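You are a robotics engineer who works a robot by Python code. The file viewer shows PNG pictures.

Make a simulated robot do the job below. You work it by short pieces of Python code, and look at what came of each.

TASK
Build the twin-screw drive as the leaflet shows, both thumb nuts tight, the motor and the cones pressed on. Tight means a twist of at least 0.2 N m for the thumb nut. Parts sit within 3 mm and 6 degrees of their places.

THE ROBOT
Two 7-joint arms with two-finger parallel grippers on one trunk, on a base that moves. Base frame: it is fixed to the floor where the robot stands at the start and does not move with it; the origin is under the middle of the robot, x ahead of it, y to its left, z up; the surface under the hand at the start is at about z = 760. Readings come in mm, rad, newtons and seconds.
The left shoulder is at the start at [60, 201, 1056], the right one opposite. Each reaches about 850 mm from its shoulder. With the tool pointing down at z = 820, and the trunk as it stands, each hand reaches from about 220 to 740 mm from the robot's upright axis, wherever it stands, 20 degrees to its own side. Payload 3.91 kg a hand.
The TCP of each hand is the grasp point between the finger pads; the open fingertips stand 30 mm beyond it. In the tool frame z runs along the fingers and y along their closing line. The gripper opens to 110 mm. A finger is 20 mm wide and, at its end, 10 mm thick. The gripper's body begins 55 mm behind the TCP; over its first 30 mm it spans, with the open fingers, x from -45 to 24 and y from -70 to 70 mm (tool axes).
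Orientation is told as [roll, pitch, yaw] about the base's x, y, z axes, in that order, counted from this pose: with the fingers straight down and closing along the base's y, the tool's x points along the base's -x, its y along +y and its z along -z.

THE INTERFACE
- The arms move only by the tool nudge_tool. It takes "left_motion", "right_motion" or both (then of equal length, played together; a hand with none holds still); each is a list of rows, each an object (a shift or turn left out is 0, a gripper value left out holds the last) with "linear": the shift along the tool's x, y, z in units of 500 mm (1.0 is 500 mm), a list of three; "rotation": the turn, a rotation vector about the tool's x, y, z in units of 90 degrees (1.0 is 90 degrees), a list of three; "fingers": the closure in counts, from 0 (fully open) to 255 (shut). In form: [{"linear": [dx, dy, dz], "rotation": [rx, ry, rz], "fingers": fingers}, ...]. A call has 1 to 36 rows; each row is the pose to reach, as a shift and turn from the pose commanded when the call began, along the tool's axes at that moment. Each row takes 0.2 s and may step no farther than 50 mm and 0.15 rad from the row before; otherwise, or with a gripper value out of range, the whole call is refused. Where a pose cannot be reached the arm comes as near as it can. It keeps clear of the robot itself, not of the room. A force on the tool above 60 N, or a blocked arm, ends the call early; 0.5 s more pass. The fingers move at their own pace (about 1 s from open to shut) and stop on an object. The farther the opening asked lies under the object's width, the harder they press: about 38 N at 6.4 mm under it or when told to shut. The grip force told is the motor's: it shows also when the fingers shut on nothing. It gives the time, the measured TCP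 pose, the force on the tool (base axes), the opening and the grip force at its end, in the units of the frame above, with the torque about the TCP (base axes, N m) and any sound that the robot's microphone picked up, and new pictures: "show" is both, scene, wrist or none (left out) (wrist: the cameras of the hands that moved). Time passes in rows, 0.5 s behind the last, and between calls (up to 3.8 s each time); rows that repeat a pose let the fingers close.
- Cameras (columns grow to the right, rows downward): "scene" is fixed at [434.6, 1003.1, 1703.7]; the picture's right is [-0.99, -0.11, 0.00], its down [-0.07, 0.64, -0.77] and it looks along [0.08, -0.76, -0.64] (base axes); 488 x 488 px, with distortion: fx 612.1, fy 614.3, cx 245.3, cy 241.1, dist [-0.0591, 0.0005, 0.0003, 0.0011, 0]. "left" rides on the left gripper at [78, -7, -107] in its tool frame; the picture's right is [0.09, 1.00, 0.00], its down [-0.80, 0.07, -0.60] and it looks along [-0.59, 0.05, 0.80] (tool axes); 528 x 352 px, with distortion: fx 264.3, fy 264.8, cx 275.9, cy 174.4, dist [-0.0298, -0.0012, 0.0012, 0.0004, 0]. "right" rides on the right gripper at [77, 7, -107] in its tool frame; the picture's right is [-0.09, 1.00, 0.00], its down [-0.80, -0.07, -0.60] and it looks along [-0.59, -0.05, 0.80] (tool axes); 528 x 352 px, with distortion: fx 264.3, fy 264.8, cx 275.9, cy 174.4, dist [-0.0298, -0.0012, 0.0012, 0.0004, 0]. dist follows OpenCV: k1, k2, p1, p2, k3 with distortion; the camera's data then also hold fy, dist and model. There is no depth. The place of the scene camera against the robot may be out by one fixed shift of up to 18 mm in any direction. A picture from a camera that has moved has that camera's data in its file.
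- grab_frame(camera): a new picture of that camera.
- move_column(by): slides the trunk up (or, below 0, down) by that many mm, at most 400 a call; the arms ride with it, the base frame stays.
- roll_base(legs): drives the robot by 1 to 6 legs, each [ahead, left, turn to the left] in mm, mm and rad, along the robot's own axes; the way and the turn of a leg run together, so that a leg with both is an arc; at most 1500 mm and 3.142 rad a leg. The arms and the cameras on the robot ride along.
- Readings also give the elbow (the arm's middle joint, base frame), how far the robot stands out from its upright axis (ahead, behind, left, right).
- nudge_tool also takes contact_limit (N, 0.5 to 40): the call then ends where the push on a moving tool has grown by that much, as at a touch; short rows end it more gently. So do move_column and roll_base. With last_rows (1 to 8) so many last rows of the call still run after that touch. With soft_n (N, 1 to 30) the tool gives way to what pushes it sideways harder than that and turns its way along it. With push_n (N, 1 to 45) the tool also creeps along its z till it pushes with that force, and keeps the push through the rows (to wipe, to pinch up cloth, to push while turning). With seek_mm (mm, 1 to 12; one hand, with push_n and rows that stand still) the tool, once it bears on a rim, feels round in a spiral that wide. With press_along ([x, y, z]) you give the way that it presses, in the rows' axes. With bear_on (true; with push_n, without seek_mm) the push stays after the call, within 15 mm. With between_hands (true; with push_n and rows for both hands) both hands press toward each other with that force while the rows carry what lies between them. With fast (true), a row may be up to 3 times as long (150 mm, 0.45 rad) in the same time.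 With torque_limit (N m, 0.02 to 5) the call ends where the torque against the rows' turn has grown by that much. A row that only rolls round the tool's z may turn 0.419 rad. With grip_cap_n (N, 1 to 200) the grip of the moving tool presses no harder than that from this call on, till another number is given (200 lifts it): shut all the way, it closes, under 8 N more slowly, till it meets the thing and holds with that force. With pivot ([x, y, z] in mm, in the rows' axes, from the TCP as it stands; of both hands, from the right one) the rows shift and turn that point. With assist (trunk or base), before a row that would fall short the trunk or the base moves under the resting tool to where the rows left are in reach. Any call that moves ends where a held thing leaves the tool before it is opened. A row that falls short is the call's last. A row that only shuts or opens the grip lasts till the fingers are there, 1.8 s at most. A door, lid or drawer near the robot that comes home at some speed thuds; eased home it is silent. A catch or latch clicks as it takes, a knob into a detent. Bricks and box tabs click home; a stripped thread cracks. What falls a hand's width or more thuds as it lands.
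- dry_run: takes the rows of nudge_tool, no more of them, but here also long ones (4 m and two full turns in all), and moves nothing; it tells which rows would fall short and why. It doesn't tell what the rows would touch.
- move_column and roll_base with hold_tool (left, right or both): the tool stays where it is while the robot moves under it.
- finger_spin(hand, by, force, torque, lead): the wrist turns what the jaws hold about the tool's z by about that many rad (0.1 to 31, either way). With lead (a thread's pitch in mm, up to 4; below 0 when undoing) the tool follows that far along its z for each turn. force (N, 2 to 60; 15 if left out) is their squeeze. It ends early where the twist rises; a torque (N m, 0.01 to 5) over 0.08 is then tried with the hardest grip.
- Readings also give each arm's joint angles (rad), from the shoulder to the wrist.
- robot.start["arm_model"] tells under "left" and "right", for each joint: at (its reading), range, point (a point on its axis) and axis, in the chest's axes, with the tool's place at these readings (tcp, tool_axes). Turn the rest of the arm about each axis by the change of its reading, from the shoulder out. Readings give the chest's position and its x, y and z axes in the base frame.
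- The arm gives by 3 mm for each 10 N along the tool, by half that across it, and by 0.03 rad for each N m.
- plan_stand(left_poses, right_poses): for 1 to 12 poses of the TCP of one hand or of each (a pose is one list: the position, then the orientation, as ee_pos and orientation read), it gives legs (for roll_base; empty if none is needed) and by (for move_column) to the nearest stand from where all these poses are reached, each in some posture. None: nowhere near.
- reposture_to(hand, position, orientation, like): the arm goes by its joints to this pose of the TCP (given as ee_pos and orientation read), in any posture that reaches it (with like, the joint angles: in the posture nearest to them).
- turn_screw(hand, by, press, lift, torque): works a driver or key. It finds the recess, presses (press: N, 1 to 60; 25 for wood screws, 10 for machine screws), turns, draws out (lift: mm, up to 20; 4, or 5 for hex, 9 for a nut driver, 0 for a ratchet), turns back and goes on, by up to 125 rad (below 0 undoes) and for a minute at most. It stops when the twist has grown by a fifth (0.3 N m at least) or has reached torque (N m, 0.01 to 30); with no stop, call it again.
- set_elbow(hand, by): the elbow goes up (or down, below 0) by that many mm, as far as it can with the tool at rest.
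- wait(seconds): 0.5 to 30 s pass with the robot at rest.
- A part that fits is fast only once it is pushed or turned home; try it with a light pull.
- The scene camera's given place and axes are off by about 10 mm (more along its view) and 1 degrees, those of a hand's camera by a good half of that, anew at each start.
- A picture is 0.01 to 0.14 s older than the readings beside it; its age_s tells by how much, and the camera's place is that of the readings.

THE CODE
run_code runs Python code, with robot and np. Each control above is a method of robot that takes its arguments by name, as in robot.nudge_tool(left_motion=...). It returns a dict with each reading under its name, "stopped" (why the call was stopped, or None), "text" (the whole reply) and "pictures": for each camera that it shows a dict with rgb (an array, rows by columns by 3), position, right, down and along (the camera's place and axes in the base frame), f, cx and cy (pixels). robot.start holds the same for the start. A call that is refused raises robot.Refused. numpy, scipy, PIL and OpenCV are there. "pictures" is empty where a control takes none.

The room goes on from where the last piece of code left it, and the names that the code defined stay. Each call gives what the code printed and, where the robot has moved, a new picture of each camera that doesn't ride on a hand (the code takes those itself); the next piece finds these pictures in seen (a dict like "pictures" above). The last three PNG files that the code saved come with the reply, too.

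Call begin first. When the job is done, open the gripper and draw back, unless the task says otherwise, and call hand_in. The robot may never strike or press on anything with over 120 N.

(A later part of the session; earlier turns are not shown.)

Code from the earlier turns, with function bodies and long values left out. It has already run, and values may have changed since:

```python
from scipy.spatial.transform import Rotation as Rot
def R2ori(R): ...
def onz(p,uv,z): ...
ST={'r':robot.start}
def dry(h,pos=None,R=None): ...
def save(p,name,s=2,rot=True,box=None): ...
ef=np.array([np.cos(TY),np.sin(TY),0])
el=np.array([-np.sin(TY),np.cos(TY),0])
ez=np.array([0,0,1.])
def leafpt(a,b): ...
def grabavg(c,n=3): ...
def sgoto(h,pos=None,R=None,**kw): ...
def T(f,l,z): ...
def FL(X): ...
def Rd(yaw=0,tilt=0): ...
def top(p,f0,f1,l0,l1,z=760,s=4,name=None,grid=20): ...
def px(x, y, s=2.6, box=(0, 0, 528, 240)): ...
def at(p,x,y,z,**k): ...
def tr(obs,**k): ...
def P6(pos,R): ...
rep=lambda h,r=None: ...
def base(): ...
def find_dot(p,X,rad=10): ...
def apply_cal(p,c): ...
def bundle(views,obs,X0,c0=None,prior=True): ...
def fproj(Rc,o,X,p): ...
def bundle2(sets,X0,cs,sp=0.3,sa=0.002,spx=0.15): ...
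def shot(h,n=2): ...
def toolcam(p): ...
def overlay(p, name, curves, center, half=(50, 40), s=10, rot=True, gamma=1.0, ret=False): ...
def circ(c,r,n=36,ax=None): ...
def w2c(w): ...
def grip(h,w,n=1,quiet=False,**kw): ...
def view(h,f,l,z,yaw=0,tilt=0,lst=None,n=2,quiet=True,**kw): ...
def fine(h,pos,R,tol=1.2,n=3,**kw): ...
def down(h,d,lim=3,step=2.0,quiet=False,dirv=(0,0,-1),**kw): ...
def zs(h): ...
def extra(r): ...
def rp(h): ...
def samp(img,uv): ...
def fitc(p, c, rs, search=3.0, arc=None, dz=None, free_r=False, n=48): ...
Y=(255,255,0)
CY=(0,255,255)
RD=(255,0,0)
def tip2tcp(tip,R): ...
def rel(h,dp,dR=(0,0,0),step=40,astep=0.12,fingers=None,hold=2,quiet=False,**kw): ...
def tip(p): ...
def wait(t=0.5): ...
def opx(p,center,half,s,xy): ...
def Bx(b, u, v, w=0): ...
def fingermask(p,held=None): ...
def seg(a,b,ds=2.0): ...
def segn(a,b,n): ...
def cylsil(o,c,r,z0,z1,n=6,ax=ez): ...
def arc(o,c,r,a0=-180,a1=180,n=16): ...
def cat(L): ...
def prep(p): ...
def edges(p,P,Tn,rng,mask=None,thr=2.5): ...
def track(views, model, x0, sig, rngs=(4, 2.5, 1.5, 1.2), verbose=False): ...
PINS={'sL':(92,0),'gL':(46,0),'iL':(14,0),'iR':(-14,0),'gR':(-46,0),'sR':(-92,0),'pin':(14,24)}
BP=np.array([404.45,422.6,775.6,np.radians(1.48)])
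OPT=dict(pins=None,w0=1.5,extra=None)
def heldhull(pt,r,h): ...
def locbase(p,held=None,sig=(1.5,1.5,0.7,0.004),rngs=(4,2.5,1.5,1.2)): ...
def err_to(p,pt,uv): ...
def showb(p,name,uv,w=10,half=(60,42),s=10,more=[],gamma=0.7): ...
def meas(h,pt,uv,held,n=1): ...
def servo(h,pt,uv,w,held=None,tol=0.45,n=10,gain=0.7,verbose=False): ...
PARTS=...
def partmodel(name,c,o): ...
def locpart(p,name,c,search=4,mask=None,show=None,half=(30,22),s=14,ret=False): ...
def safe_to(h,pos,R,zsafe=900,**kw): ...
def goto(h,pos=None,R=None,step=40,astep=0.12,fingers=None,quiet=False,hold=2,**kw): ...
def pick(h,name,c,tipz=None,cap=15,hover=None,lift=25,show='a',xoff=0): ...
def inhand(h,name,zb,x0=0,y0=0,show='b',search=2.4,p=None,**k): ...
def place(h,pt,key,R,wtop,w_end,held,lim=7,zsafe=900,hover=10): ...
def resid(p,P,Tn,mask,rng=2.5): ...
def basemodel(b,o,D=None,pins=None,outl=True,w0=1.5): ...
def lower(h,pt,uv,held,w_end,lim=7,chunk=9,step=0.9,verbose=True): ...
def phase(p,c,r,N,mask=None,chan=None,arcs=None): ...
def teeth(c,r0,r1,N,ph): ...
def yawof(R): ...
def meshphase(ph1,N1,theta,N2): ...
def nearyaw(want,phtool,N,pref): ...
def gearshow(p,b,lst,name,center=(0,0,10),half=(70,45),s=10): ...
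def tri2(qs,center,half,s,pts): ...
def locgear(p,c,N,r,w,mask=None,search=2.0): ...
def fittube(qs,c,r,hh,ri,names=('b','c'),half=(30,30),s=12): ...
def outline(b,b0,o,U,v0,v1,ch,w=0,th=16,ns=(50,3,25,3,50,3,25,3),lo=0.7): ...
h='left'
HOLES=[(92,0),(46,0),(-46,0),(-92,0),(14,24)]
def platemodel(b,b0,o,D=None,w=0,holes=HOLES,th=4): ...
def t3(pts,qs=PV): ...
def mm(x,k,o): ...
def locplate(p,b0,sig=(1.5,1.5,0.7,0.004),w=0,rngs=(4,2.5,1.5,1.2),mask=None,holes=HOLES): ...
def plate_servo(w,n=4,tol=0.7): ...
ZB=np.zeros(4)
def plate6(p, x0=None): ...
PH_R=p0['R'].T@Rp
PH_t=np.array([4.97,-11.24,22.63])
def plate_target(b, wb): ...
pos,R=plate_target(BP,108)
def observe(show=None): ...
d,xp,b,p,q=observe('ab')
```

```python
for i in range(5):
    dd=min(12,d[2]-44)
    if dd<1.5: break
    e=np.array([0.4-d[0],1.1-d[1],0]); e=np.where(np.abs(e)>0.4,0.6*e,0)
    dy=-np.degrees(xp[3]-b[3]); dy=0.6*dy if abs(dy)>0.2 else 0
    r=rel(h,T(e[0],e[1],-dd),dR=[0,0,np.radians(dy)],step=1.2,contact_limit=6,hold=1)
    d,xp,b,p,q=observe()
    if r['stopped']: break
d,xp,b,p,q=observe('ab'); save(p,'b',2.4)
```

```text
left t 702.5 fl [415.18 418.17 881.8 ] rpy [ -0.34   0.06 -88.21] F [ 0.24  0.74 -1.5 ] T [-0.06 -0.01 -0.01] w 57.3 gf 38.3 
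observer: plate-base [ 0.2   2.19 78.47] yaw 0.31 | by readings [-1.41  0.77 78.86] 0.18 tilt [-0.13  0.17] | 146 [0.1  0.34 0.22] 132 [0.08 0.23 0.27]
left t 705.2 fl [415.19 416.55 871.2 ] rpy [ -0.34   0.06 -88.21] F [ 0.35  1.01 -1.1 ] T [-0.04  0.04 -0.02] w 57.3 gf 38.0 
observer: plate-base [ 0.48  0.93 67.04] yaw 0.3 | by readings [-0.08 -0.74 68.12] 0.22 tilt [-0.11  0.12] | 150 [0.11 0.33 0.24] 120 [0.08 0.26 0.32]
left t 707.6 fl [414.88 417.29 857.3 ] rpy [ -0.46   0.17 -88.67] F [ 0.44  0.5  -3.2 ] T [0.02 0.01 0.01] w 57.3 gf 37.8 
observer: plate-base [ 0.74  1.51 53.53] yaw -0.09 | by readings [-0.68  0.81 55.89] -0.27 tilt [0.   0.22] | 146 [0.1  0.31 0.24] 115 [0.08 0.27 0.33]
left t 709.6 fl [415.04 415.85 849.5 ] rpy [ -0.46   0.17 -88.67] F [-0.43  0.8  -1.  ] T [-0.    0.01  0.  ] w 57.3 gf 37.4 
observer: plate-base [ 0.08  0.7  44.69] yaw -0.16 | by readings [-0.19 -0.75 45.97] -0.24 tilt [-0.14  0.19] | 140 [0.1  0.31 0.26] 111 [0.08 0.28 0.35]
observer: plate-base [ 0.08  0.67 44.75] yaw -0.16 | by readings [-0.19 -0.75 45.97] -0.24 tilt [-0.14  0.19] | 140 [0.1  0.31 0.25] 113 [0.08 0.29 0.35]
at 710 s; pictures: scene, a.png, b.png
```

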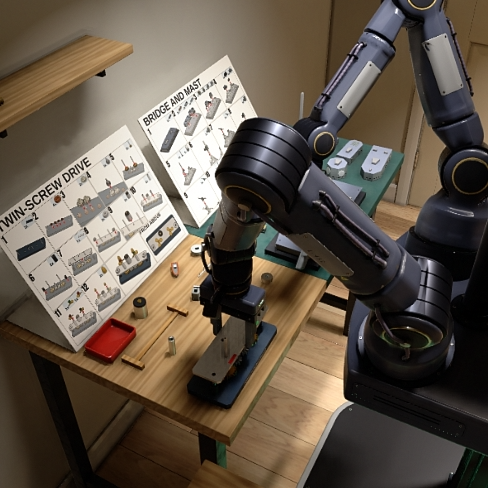

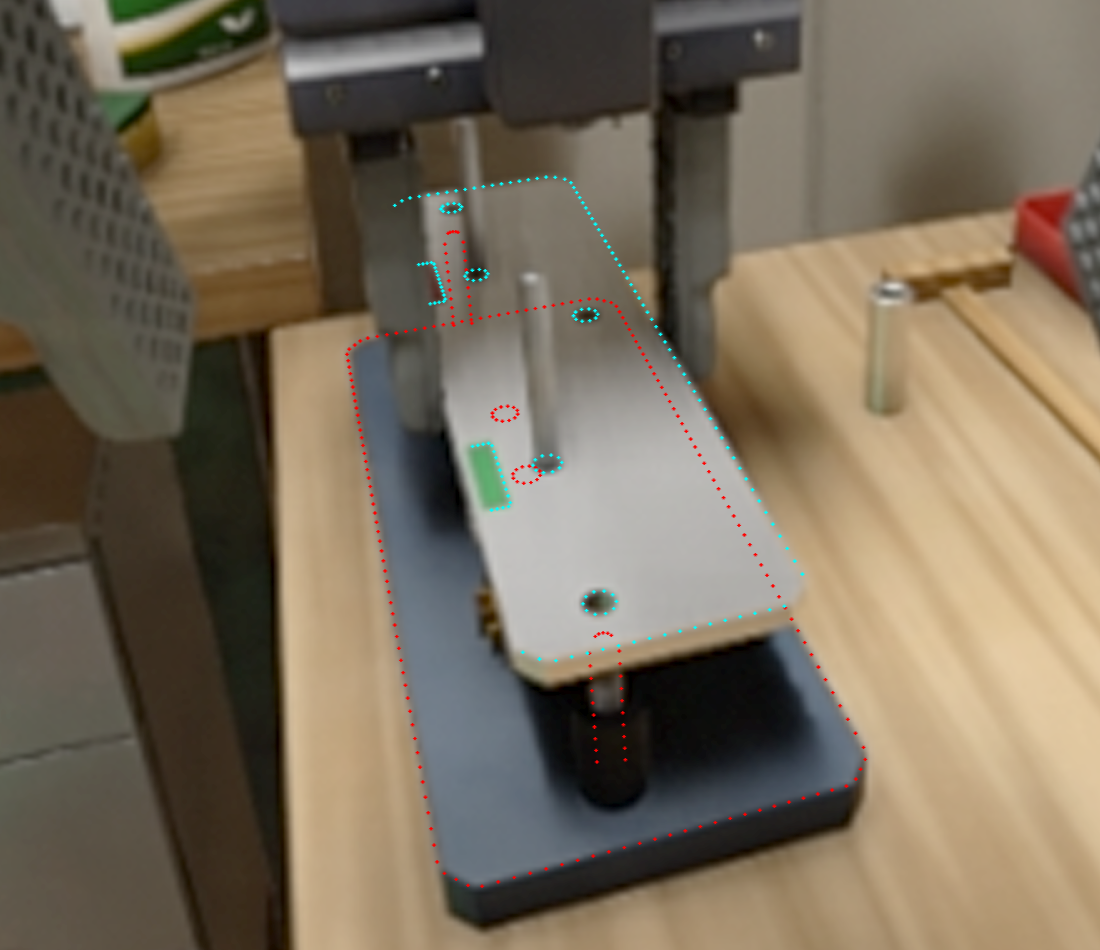

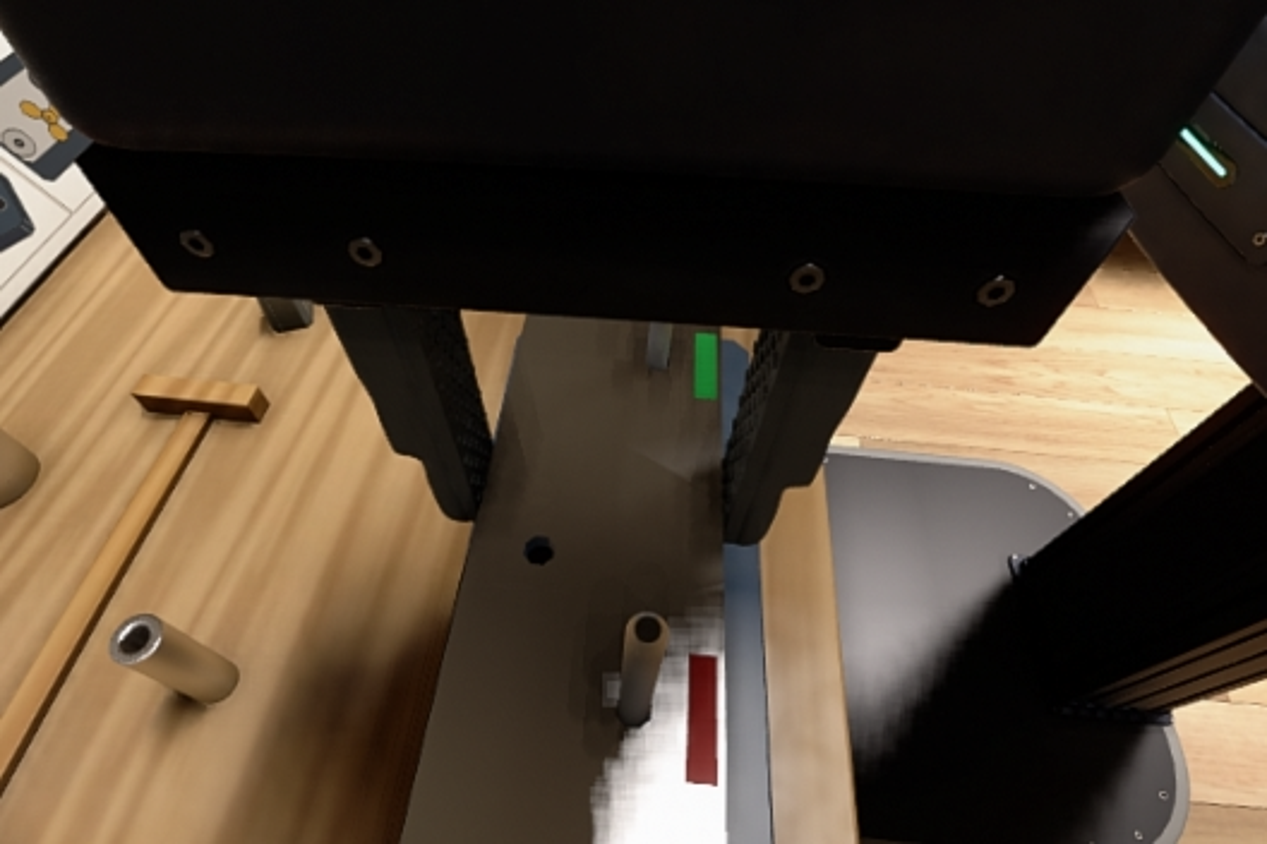

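```python
r=down(h,11,6,0.7); d,xp,b,p,q=observe()
if not r['stopped']:
    r=down(h,13,7,0.8)
d,xp,b,p,q=observe('ab'); save(p,'b',2.4)
```

```text
left t 713.2 fl [414.7  416.68 839.  ] rpy [ -0.46   0.17 -88.67] F [ 0.61 -0.18 -1.6 ] T [ 0.02 -0.   -0.02] w 57.3 gf 37.6 
observer: plate-base [ 0.39  7.22 26.02] yaw -0.18 | by readings [-0.58  0.27 34.67] -0.36 tilt [-0.06  0.14] | 149 [0.11 0.31 0.27] 132 [0.08 0.27 0.32]
left t 716.0 fl [413.98 416.06 831.7 ] rpy [ -0.17   0.17 -88.5 ] F [ 0.9   1.77 -1.6 ] T [ 0.02 -0.07  0.09] w 57.3 gf 37.9 stopped in row 12 (left hand): the force on the tool changed by as much as was asked; the commanded pose now lies on the row's line, as far along as the tool got
observer: plate-base [ 0.63  3.75 24.71] yaw 0.26 | by readings [-0.92 -0.67 27.3 ] -0.15 tilt [-0.03 -0.22] | 123 [0.14 0.45 0.42] 152 [0.07 0.23 0.27]
at 716 s; pictures: scene, a.png, b.png
```

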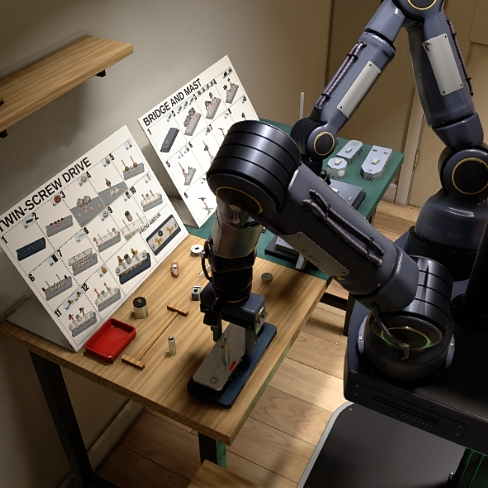

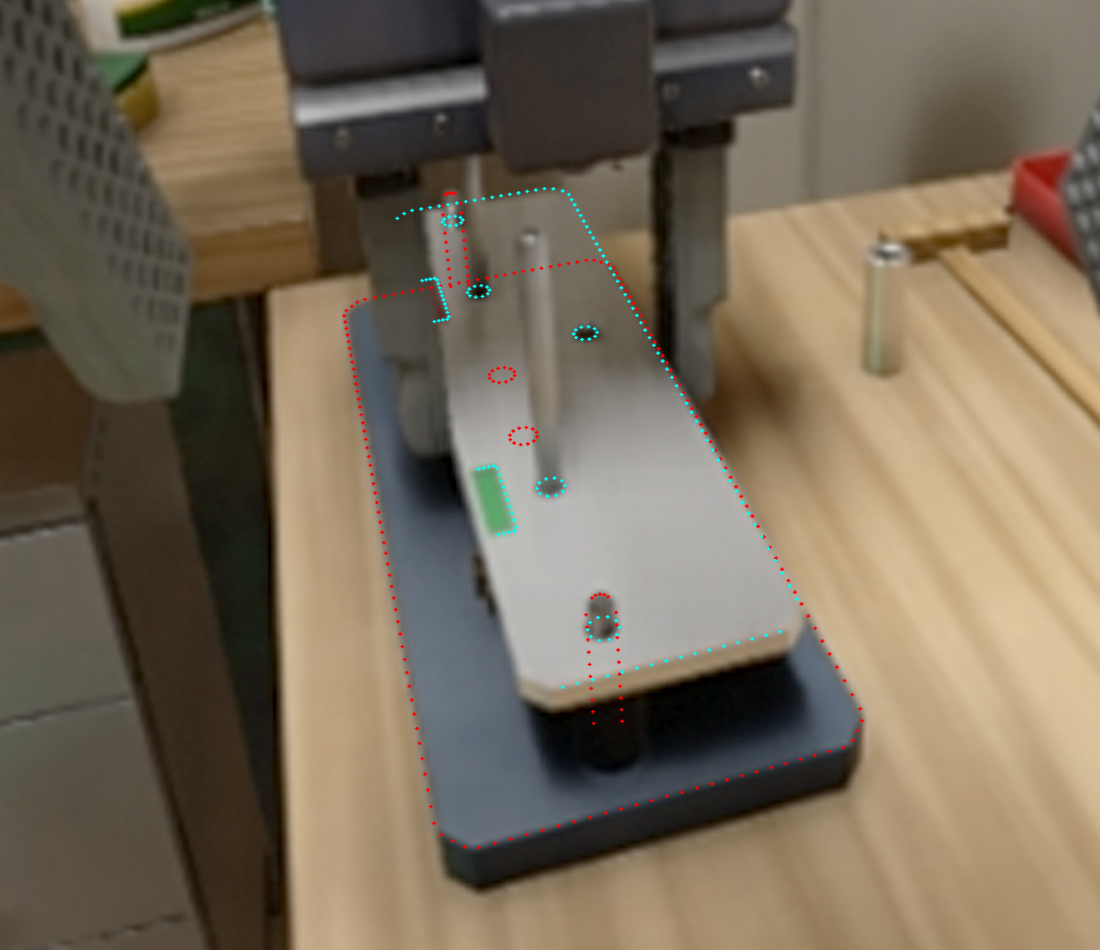

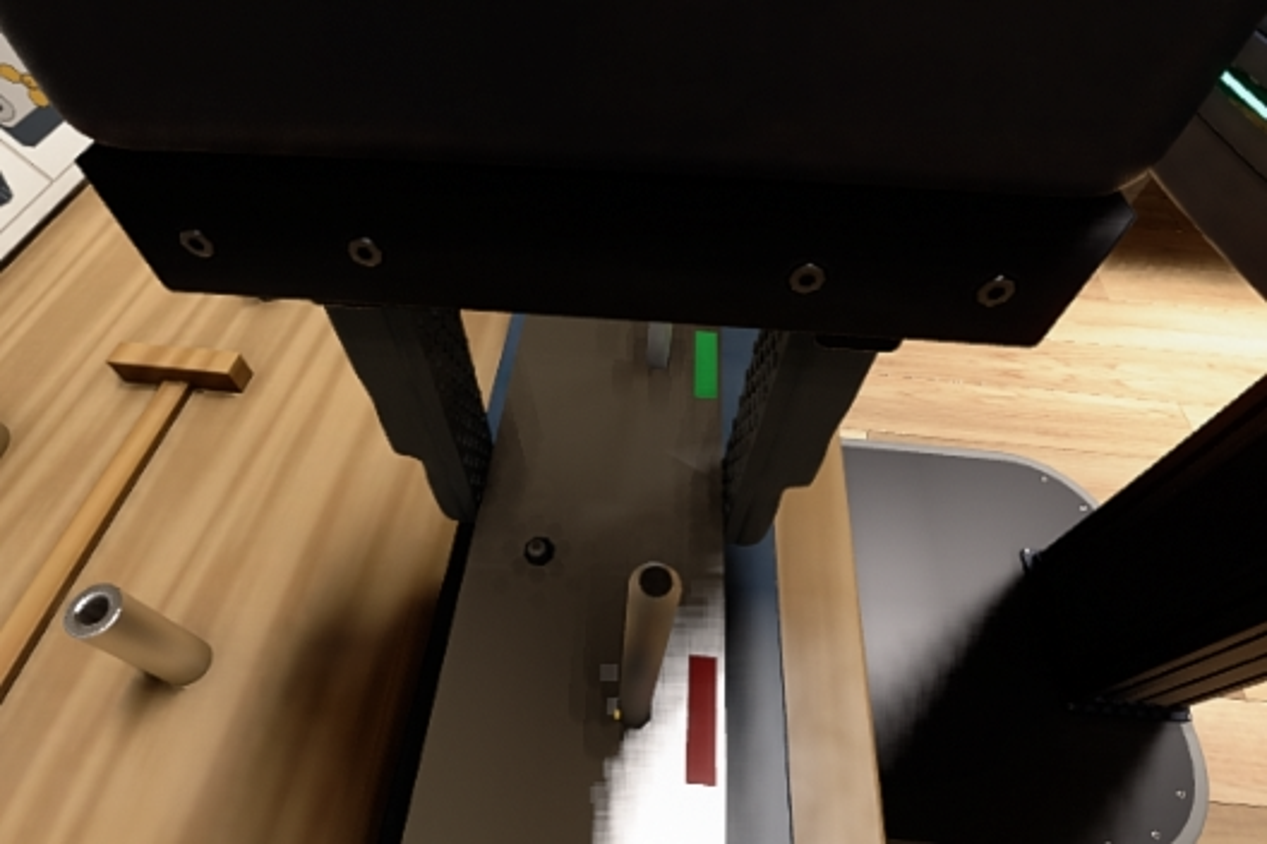

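```python
r=rel(h,[0,0,-3],step=0.5,contact_limit=10,hold=3); p=shot(h); print(FL(p['tcp']+p['R']@PH_t-5*ez-Bx(BP,0,0)))
grip(h,70)
rel(h,[0,0,40],step=8,quiet=True,hold=0); rel(h,[0,0,80],step=15,quiet=True)
goto('right',T(430,130,980),Rd(30,0),quiet=True)
goto(h,T(410,600,950),Rd(-90,0),quiet=True,hold=0,fingers=0)
p=view(h,415,590,835,-95,42,n=3)
OPT['extra']=None; OPT['pins']=[]
b=locbase(p); print(b,p['info'])
overlay(p,'a',[(p['mod'],RD),(platemodel(b,b,p['position'],None,30,HOLES,5)[0],CY)],Bx(b,80,10,20),(90,60),7.5,gamma=0.55);
```

```text
left t 718.0 fl [415.46 416.67 829.5 ] rpy [ -0.11   0.34 -88.61] Fm [-0.31  0.49 -0.1 ] T [0.17 0.06 0.04] w 57.3 gf 37.9 
[-1.09  0.95 25.85]
left t 718.8 fl [415.54 416.48 829.2 ] rpy [ -0.23   0.34 -88.61] Fm [-0.02 -0.09  0.05] T [ 0.01 -0.02  0.  ] w 69.4 gf 0.0 
[403.56 422.55 775.68   0.02] {'n': 142, 'inl': 123, 'mad': 0.09658874457515401, 'sd': array([0.05, 0.3 , 0.09, 0.  ])}
at 730 s; pictures: scene, a.png
```

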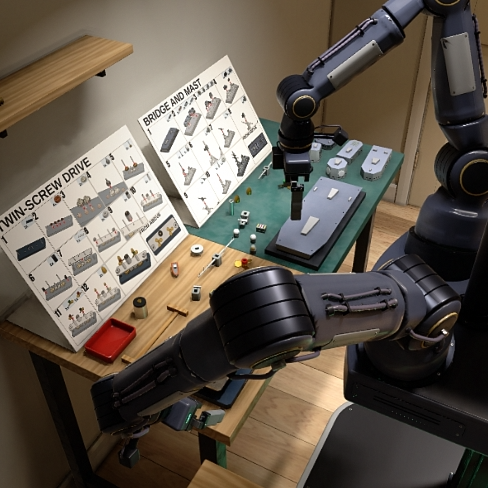

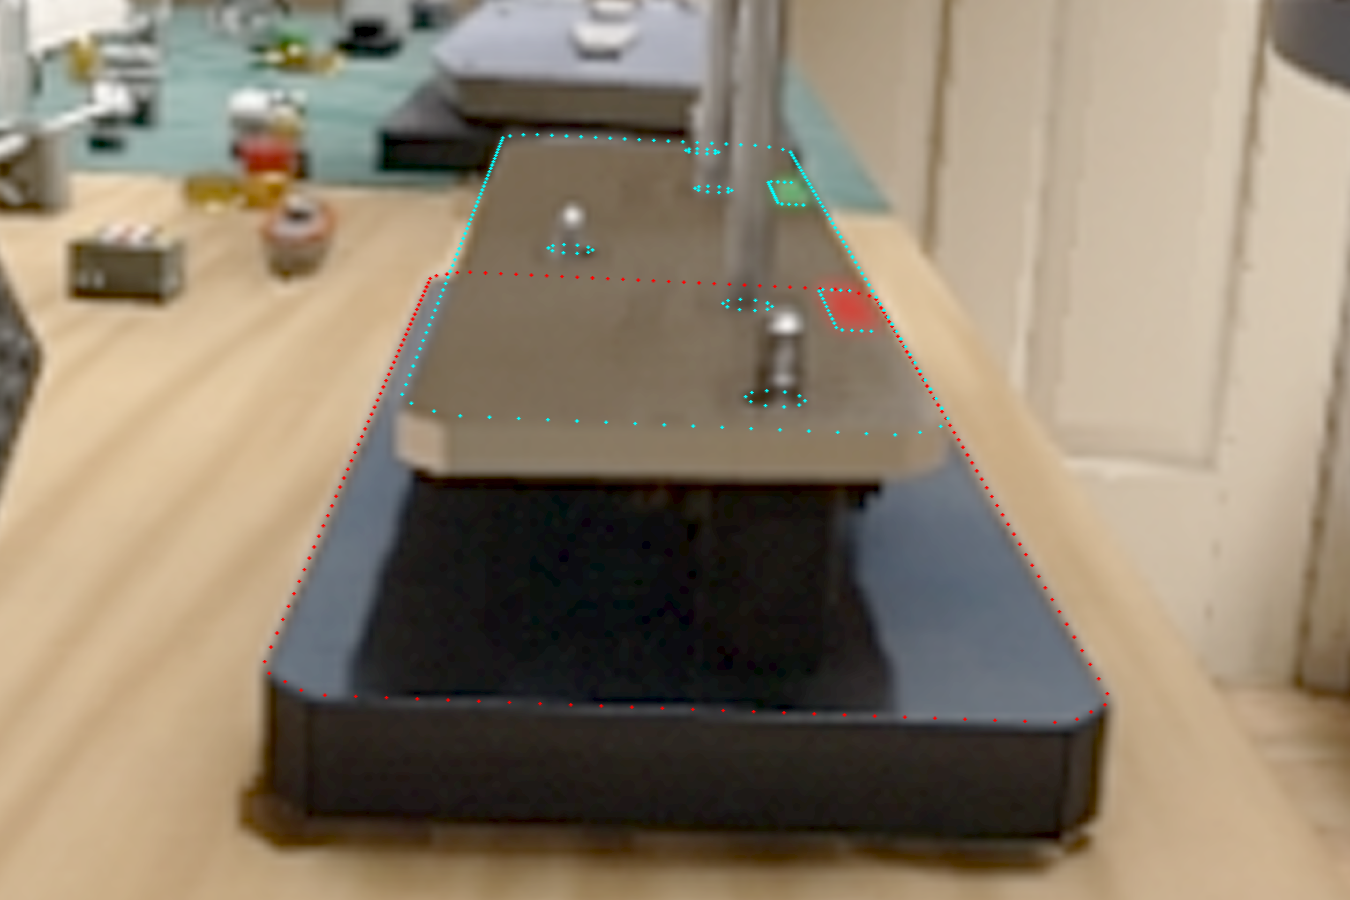

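```python
goto(h,T(440,620,940),Rd(-90,0),quiet=True,hold=0)
goto(h,T(500,720,1010),Rd(-30,0),quiet=True)
PREL=np.array([0,0,30.,0,0,0])  # du,dv,w,turn about u, about v, about w
def platepts(b,b0,o,pr,holes=()):
    P,Tn=platemodel(ZB,ZB,Rot.from_rotvec([0,0,-b0[3]]).apply(o-Bx(b0,0,0,30)),None,0,holes,5)
    Q=Rot.from_rotvec([0,0,b[3]]).as_matrix()@Rot.from_rotvec(pr[3]*el+pr[4]*ef+pr[5]*ez).as_matrix()
    return P@Q.T+Bx(b,pr[0],pr[1],pr[2]),Tn@Q.T
def toB(b,X):
    d=FL(X)-b[:3]; cs,sn=np.cos(b[3]),np.sin(b[3]); return np.stack([-d[...,0]*sn+d[...,1]*cs,d[...,0]*cs+d[...,1]*sn,d[...,2]],-1)
OCC=[]   # (u,v,r,w0,w1) upright cylinders that hide things
def hidden(P,o,b0,under):
    A=toB(b0,P); O=toB(b0,o); hid=np.zeros(len(P),bool)
    if under:
        for w in (24,31):
            X=A+(O-A)*((w-A[:,2])/(O[2]-A[:,2]))[:,None]; hid|=(np.abs(X[:,0])<106.5)&(X[:,1]>-20.5)&(X[:,1]<42.5)
    for u,v,r,w0,w1 in OCC:
        for w in np.linspace(w0,w1,int((w1-w0)/4)+2):
            X=A+(O-A)*((w-A[:,2])/(O[2]-A[:,2]))[:,None]; hid|=(np.hypot(X[:,0]-u,X[:,1]-v)<r+1.5)&(w>=A[:,2]-1)
    return hid
STUDS=['sL','sR']; SHAFT=[True]
def asmmodel(b,o,pr=None):
    pr=PREL if pr is None else pr
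    P,Tn=basemodel(b,o,None,[],True); k=~hidden(basemodel(BP,o,None,[],True)[0],o,BP,True); L=[(P[k],Tn[k])]
    P,Tn=platepts(b,BP,o,pr); k=~hidden(platepts(BP,BP,o,PREL)[0],o,BP,False); L.append((P[k],Tn[k]))
    for s in STUDS: L+=cylsil(o,Bx(b,*PINS[s]),2.95,32,39,4)+[arc(o,Bx(b,*PINS[s],40.8),1.9,-70,70,4)]
    return cat(L)
def locbase(p,held=None,sig=(1.5,1.5,0.7,0.004),rngs=(3,2,1.5,1.2)):
    x,info=track([(p,fingermask(p,held))],lambda x,k,o: asmmodel(x,o),BP,sig,rngs); p['base']=x; p['mod']=asmmodel(x,p['position'])[0]; p['info']=info
    return x
OCC[:]=[(46,0,3,30,99),(-46,0,3,30,99)]
def fitasm(qs,show='ab'):
    def mm(x,k,o): return asmmodel(x[:4]+np.r_[x[10:].reshape(-1,3)[k],0],o,x[4:10])
    x,info=track([(q,fingermask(q)) for q in qs],mm,np.r_[BP,PREL,np.zeros(3*len(qs))],np.r_[1.5,1.5,1,.01,.5,.5,1,.03,.005,.005,np.ones(3*len(qs))*.5],(3,2,1.5,1.2))
    print('base',x[:3],np.degrees(x[3]),'plate',x[4:7],np.degrees(x[7:10]),info['inl'],info['n'],'sd',info['sd'][4:7],np.degrees(info['sd'][7:10]))
    for k,n in enumerate(show): overlay(qs[k],n,[(mm(x,k,qs[k]['position'])[0],RD)],Bx(x,0,10,20),(140,90),4.8,gamma=0.7)
    return x[:4],x[4:10]
h='right'; AV=[]
view(h,430,422,940,0,0,AV,3); view(h,410,400,940,60,10,AV,3); view(h,470,422,940,0,-12,AV,3)
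bb,pr=fitasm(AV)
```

```text
base [404.28 423.05 775.15] 1.301323602899736 plate [-0.5  -0.03 29.52] [ 1.39  0.03 -0.05] 519 552 sd [0.1  0.06 0.2 ] [0.19 0.08 0.04]
at 742 s; pictures: scene, a.png, b.png
```

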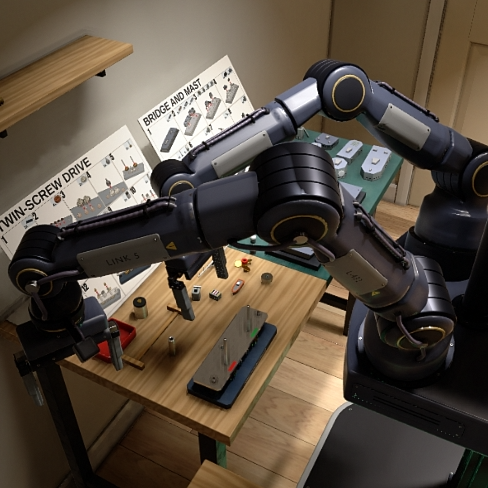

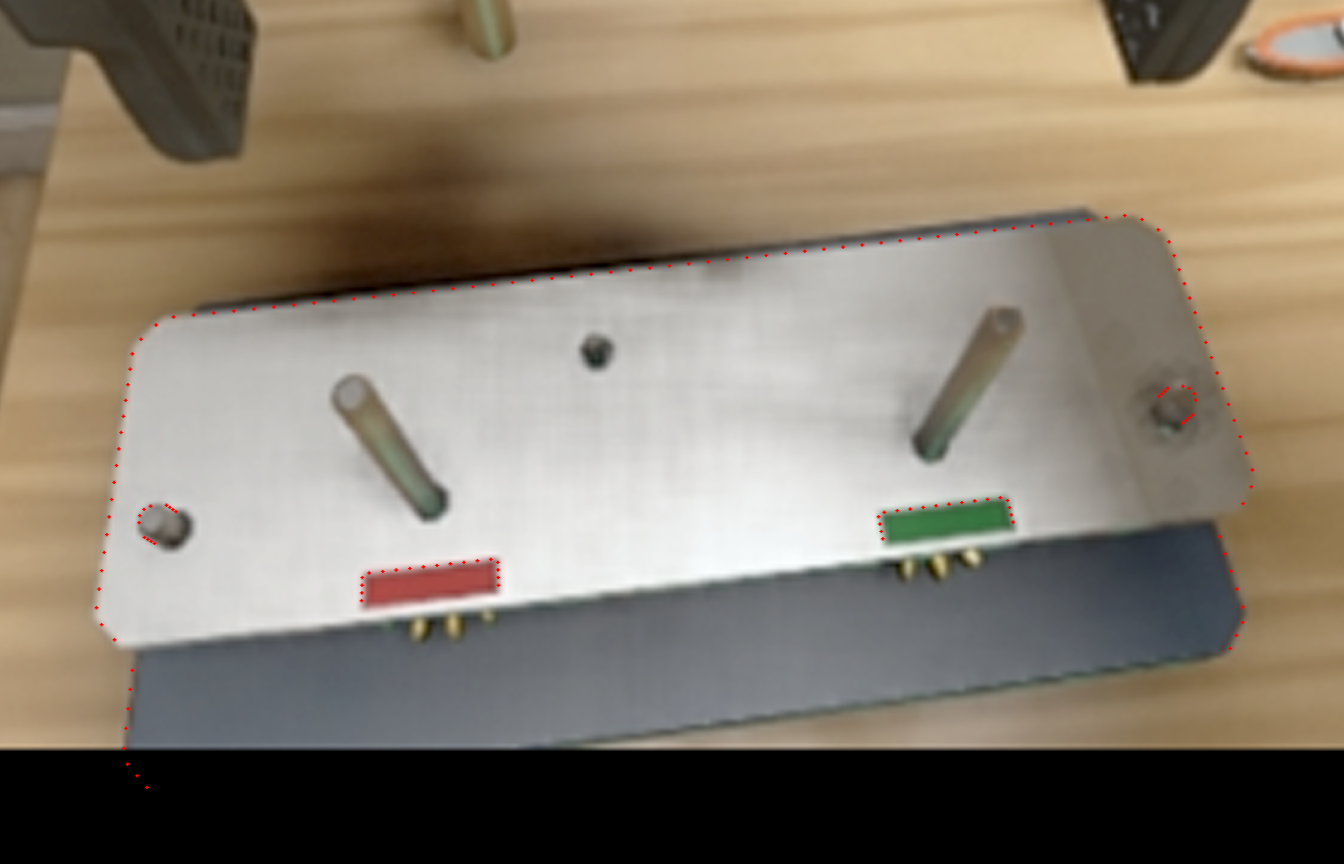

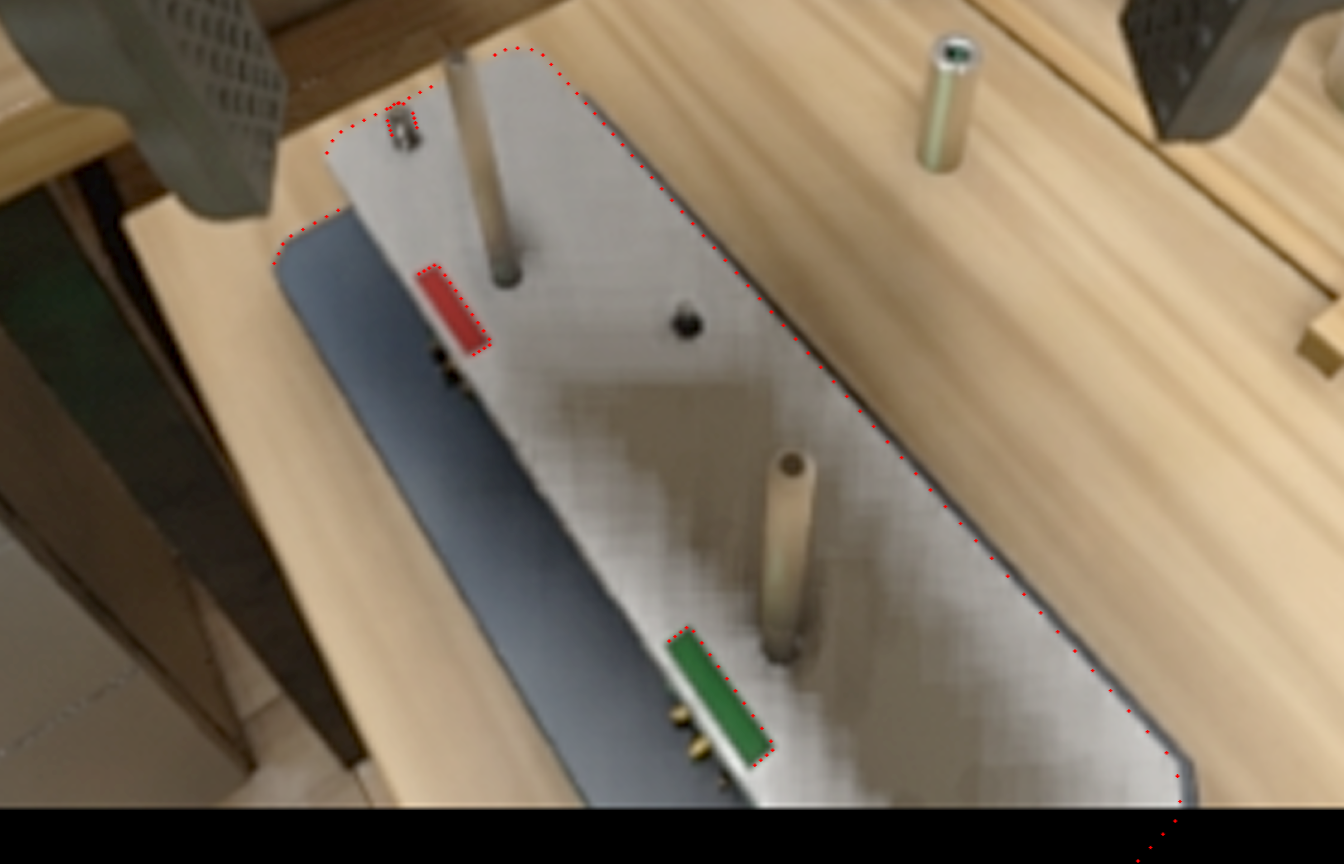

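```python
PREL=pr.copy(); BP[:]=[404.3,422.6,775.3,np.radians(1.35)]
goto(h,T(455,200,940),Rd(0,0),quiet=True,hold=0)
q1=view(h,455,188,840,0,0,n=3,fingers=w2c(60)); q2=view(h,455,188,850,70,22,n=3)
X=fittube([q1,q2],T(455.5,187.5,760),13,11,3.2,half=(30,26),s=14)
```

```text
[457.03 188.8  760.  ] [12.63 10.22  3.63 -0.05 -0.22  0.12  0.12  0.3   0.06] 80 115
at 750 s; pictures: scene, b.png, c.png
```

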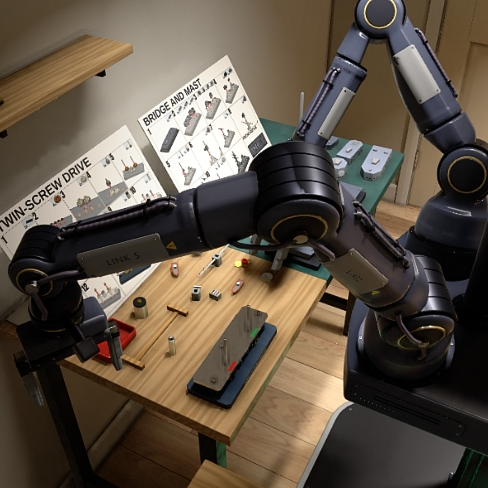

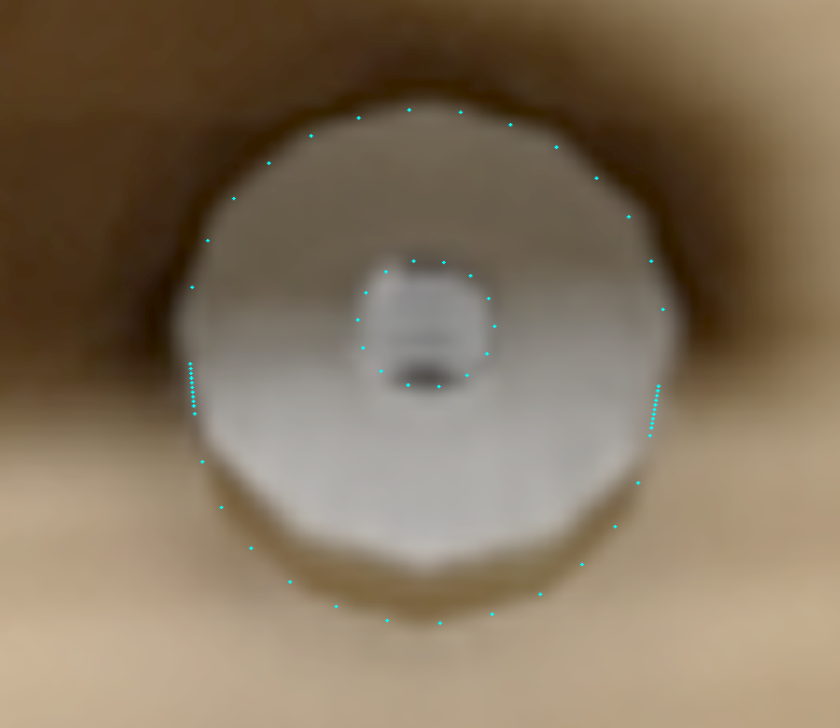

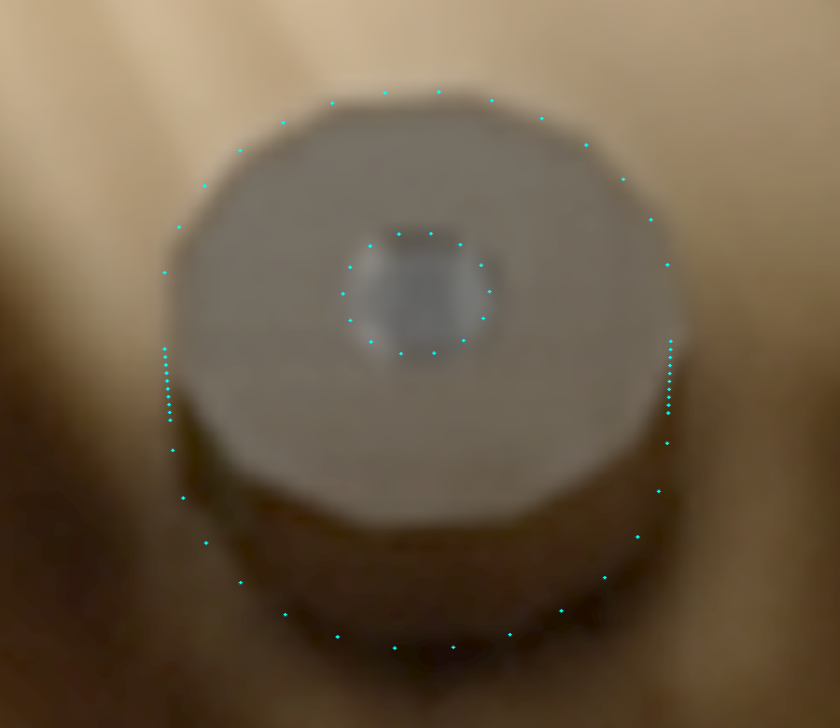

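```python
PARTS['nut']=dict(arcs=[(12.9,10,-180,180,36),(3.55,10,-180,180,12)],cyl=[],h=10,r=13)
c=locpart(q1,'nut',T(457,188.8,760),2)
cen=np.r_[X[:2],760+X[3]/2]
va=[np.degrees(np.arctan2(*FL(onz(q1,opx(q1,cen,(30,26),14,u),770)-c)[1::-1]))%30 for u in [(175,325),(428,572),(683,330),(296,532),(560,533),(208,440)]]; print(va)
yw=(np.mean(va)+15)%30; yw=yw-30 if yw>15 else yw; print(yw)
goto(h,T(457,189,860),Rd(yw,0),quiet=True,hold=0,fingers=w2c(40))
fine(h,T(457,189,830),Rd(yw,0),n=2)
z=pick(h,'nut',c,tipz=762,hover=774,cap=25,lift=12)
npt=inhand(h,'nut',30+z-760,half=(30,26),s=14)
```

```text
nut [457.01 188.53 760.  ] 40 / 48
[np.float64(24.45002749807938), np.float64(24.314104270363117), np.float64(23.695137168907493), np.float64(23.649088681548307), np.float64(25.139887788790475), np.float64(23.798644374665017)]
9.174481630392293
   nut [458.31 186.95 760.  ] 35 / 47
   nut [458.76 187.98 760.  ] 38 / 48
   off [-0.28  0.14  0.  ]
right t 758.6 fl [457.35 188.05 792.7 ] rpy [ 0.06 -0.23  9.19] Fm [0.09 0.02 0.14] T [ 0.01 -0.03 -0.03] w 24.5 gf 21.3 
   tip z 762.3218895913747 762.601776032795 762.7
right t 759.8 fl [457.36 186.97 804.3 ] rpy [ 0.06 -0.11  9.19] Fm [-0.13  0.24 -0.17] T [-0.01  0.03  0.  ] w 24.6 gf 21.1 
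   nut [458.43 187.92 772.18] 37 / 44
   in hand [-0.24 -0.18 32.41]
at 760 s; pictures: scene, a.png, b.png
```

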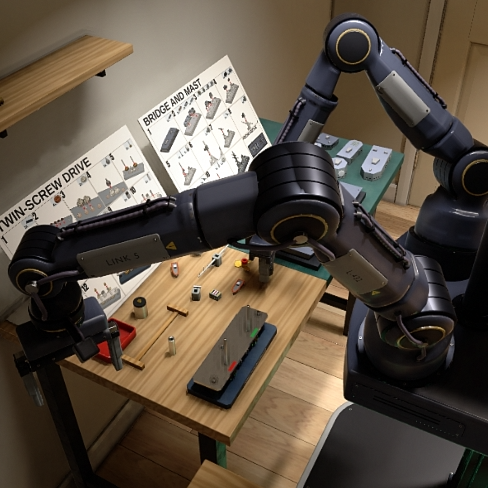

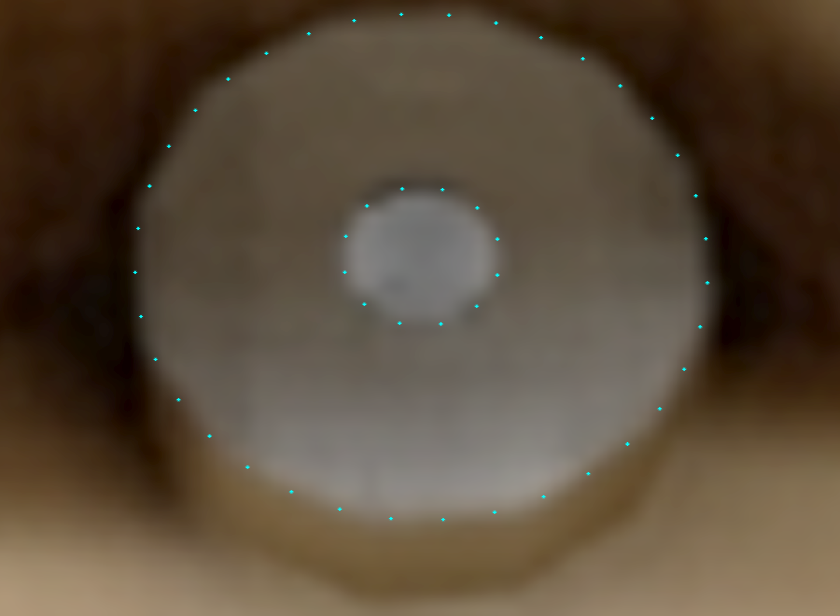

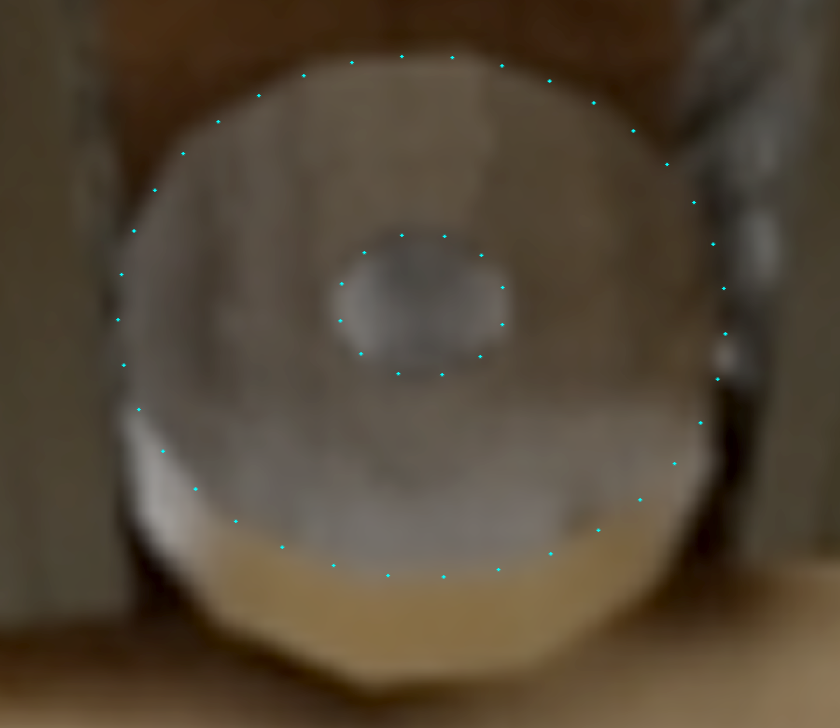

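```python
npt=np.array([-0.25,0.0,32.4]); held=heldhull(npt,14,10)
rel(h,[0,0,50],step=15,quiet=True,hold=0)
uv=PINS['sR']; R=Rd(30,0)
safe_to(h,Bx(BP,*uv,56)-R@npt,R,880)
p=servo(h,npt,uv,43.5,held); print(p['info']); showb(p,'b',(-50,0),30,half=(140,90),s=4.8)
r=down(h,10,4,0.5)
cur,p=meas(h,npt,uv,held,2); print(cur); showb(p,'a',uv,42,half=(45,36),s=11); print(ST['r']['right_joint angles'],[l for l in r['text'].split('\n') if 'allow' in l])
```

```text
servo 2 [-0.09  0.43  0.29] base [405.28 422.6  774.6 ] 1.35 46 51
{'n': 51, 'inl': 46, 'mad': 0.0724463503399308, 'sd': array([0.12, 0.2 , 0.27, 0.  ])}
right t 768.1 fl [407.05 329.31 849.7 ] rpy [ 0.06  0.23 29.82] F [0.37 0.69 1.  ] T [ 0.04 -0.02  0.  ] w 24.6 gf 21.6 stopped in row 8 (right hand): the force on the tool changed by as much as was asked; the commanded pose now lies on the row's line, as far along as the tool got
[ 0.97 -1.27 40.97]
[-0.733, 1.025, 0.066, 1.695, -0.461, 0.731, 0.653] ["right joints allow a turn about the tool's z of: [3.491, -4.189]"]
at 768 s; pictures: scene, b.png, a.png
```

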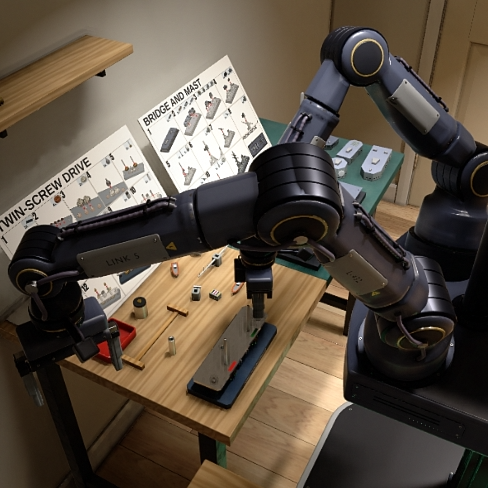

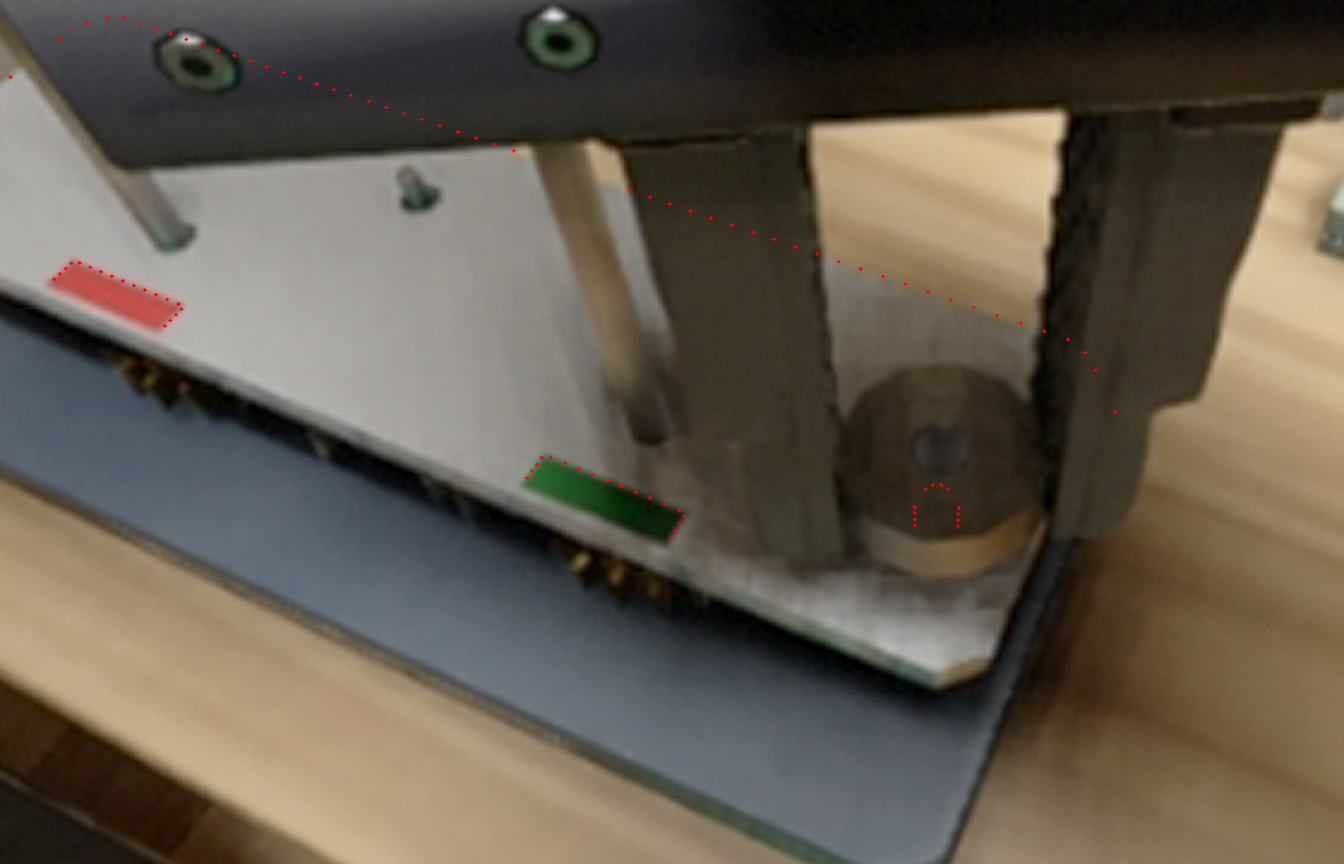

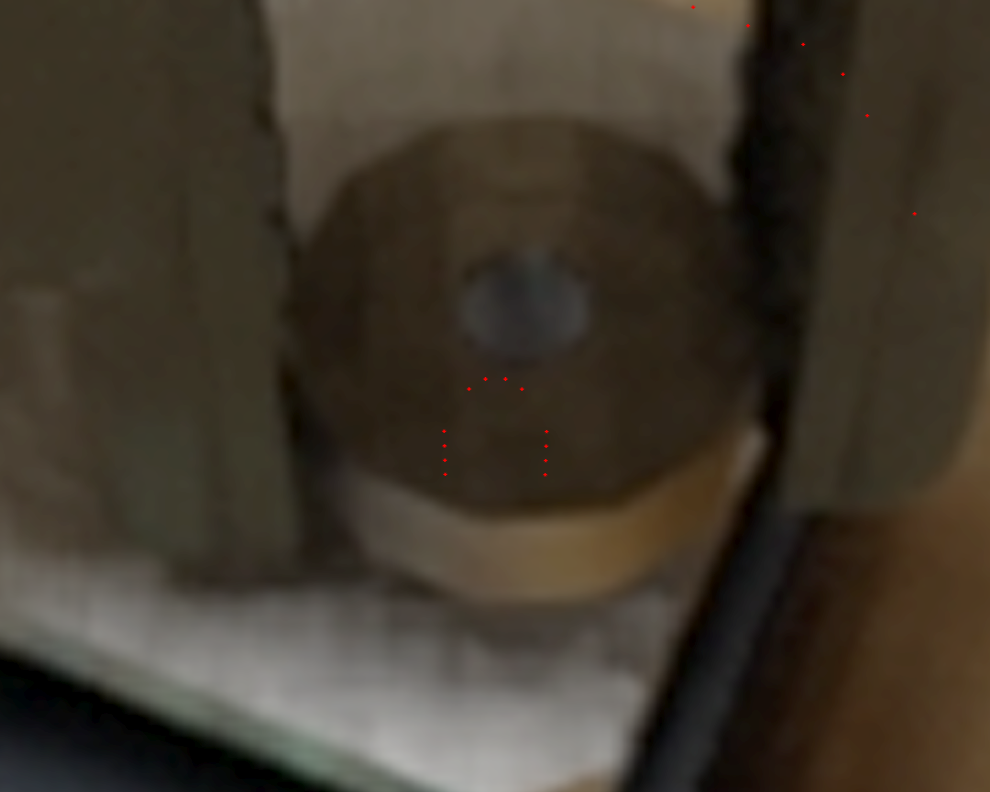

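```python
def outline(b,b0,o,U,v0,v1,ch,w=0,th=15.5,ns=(50,3,25,3,50,3,25,3),lo=0.7):
    V=[(U-ch,v0),(-U+ch,v0),(-U,v0+ch),(-U,v1-ch),(-U+ch,v1),(U-ch,v1),(U,v1-ch),(U,v0+ch)]; L=[]
    C=Bx(b0,0,(v0+v1)/2,w)
    for i,n in enumerate(ns):
        A0,B0=Bx(b0,*V[i],w),Bx(b0,*V[(i+1)%8],w); nn=np.cross(B0-A0,ez); nn/=np.linalg.norm(nn)
        if nn@(A0-C)<0: nn=-nn
        side=(o-A0)@nn/(o[2]-A0[2])*th
        ws=[w] if side<=0 else ([w-th] if side<4 else ([w] if th>10 else [w,w-th]))
        for ww in ws: L.append(segn(Bx(b,*V[i],ww),Bx(b,*V[(i+1)%8],ww),n))
    return L
rel(h,[0,0,3],quiet=True)
bb,pr=fitasm(AV,show=''); PREL=pr.copy()
cur,p=meas(h,npt,uv,held,3); print(cur,p['info'],p['base']); showb(p,'b',(-50,0),30,half=(140,90),s=4.8)
```

```text
base [404.26 423.04 775.19] 1.3745604830471956 plate [-0.51  0.14 29.5 ] [ 1.88  0.04 -0.14] 577 695 sd [0.09 0.05 0.19] [0.23 0.07 0.04]
[ 1.25 -1.9  44.24] {'n': 174, 'inl': 165, 'mad': 0.14556894200128562, 'sd': array([0.05, 0.1 , 0.15, 0.  ])} [404.66 422.35 776.3    0.02]
at 769 s; pictures: scene, b.png
```

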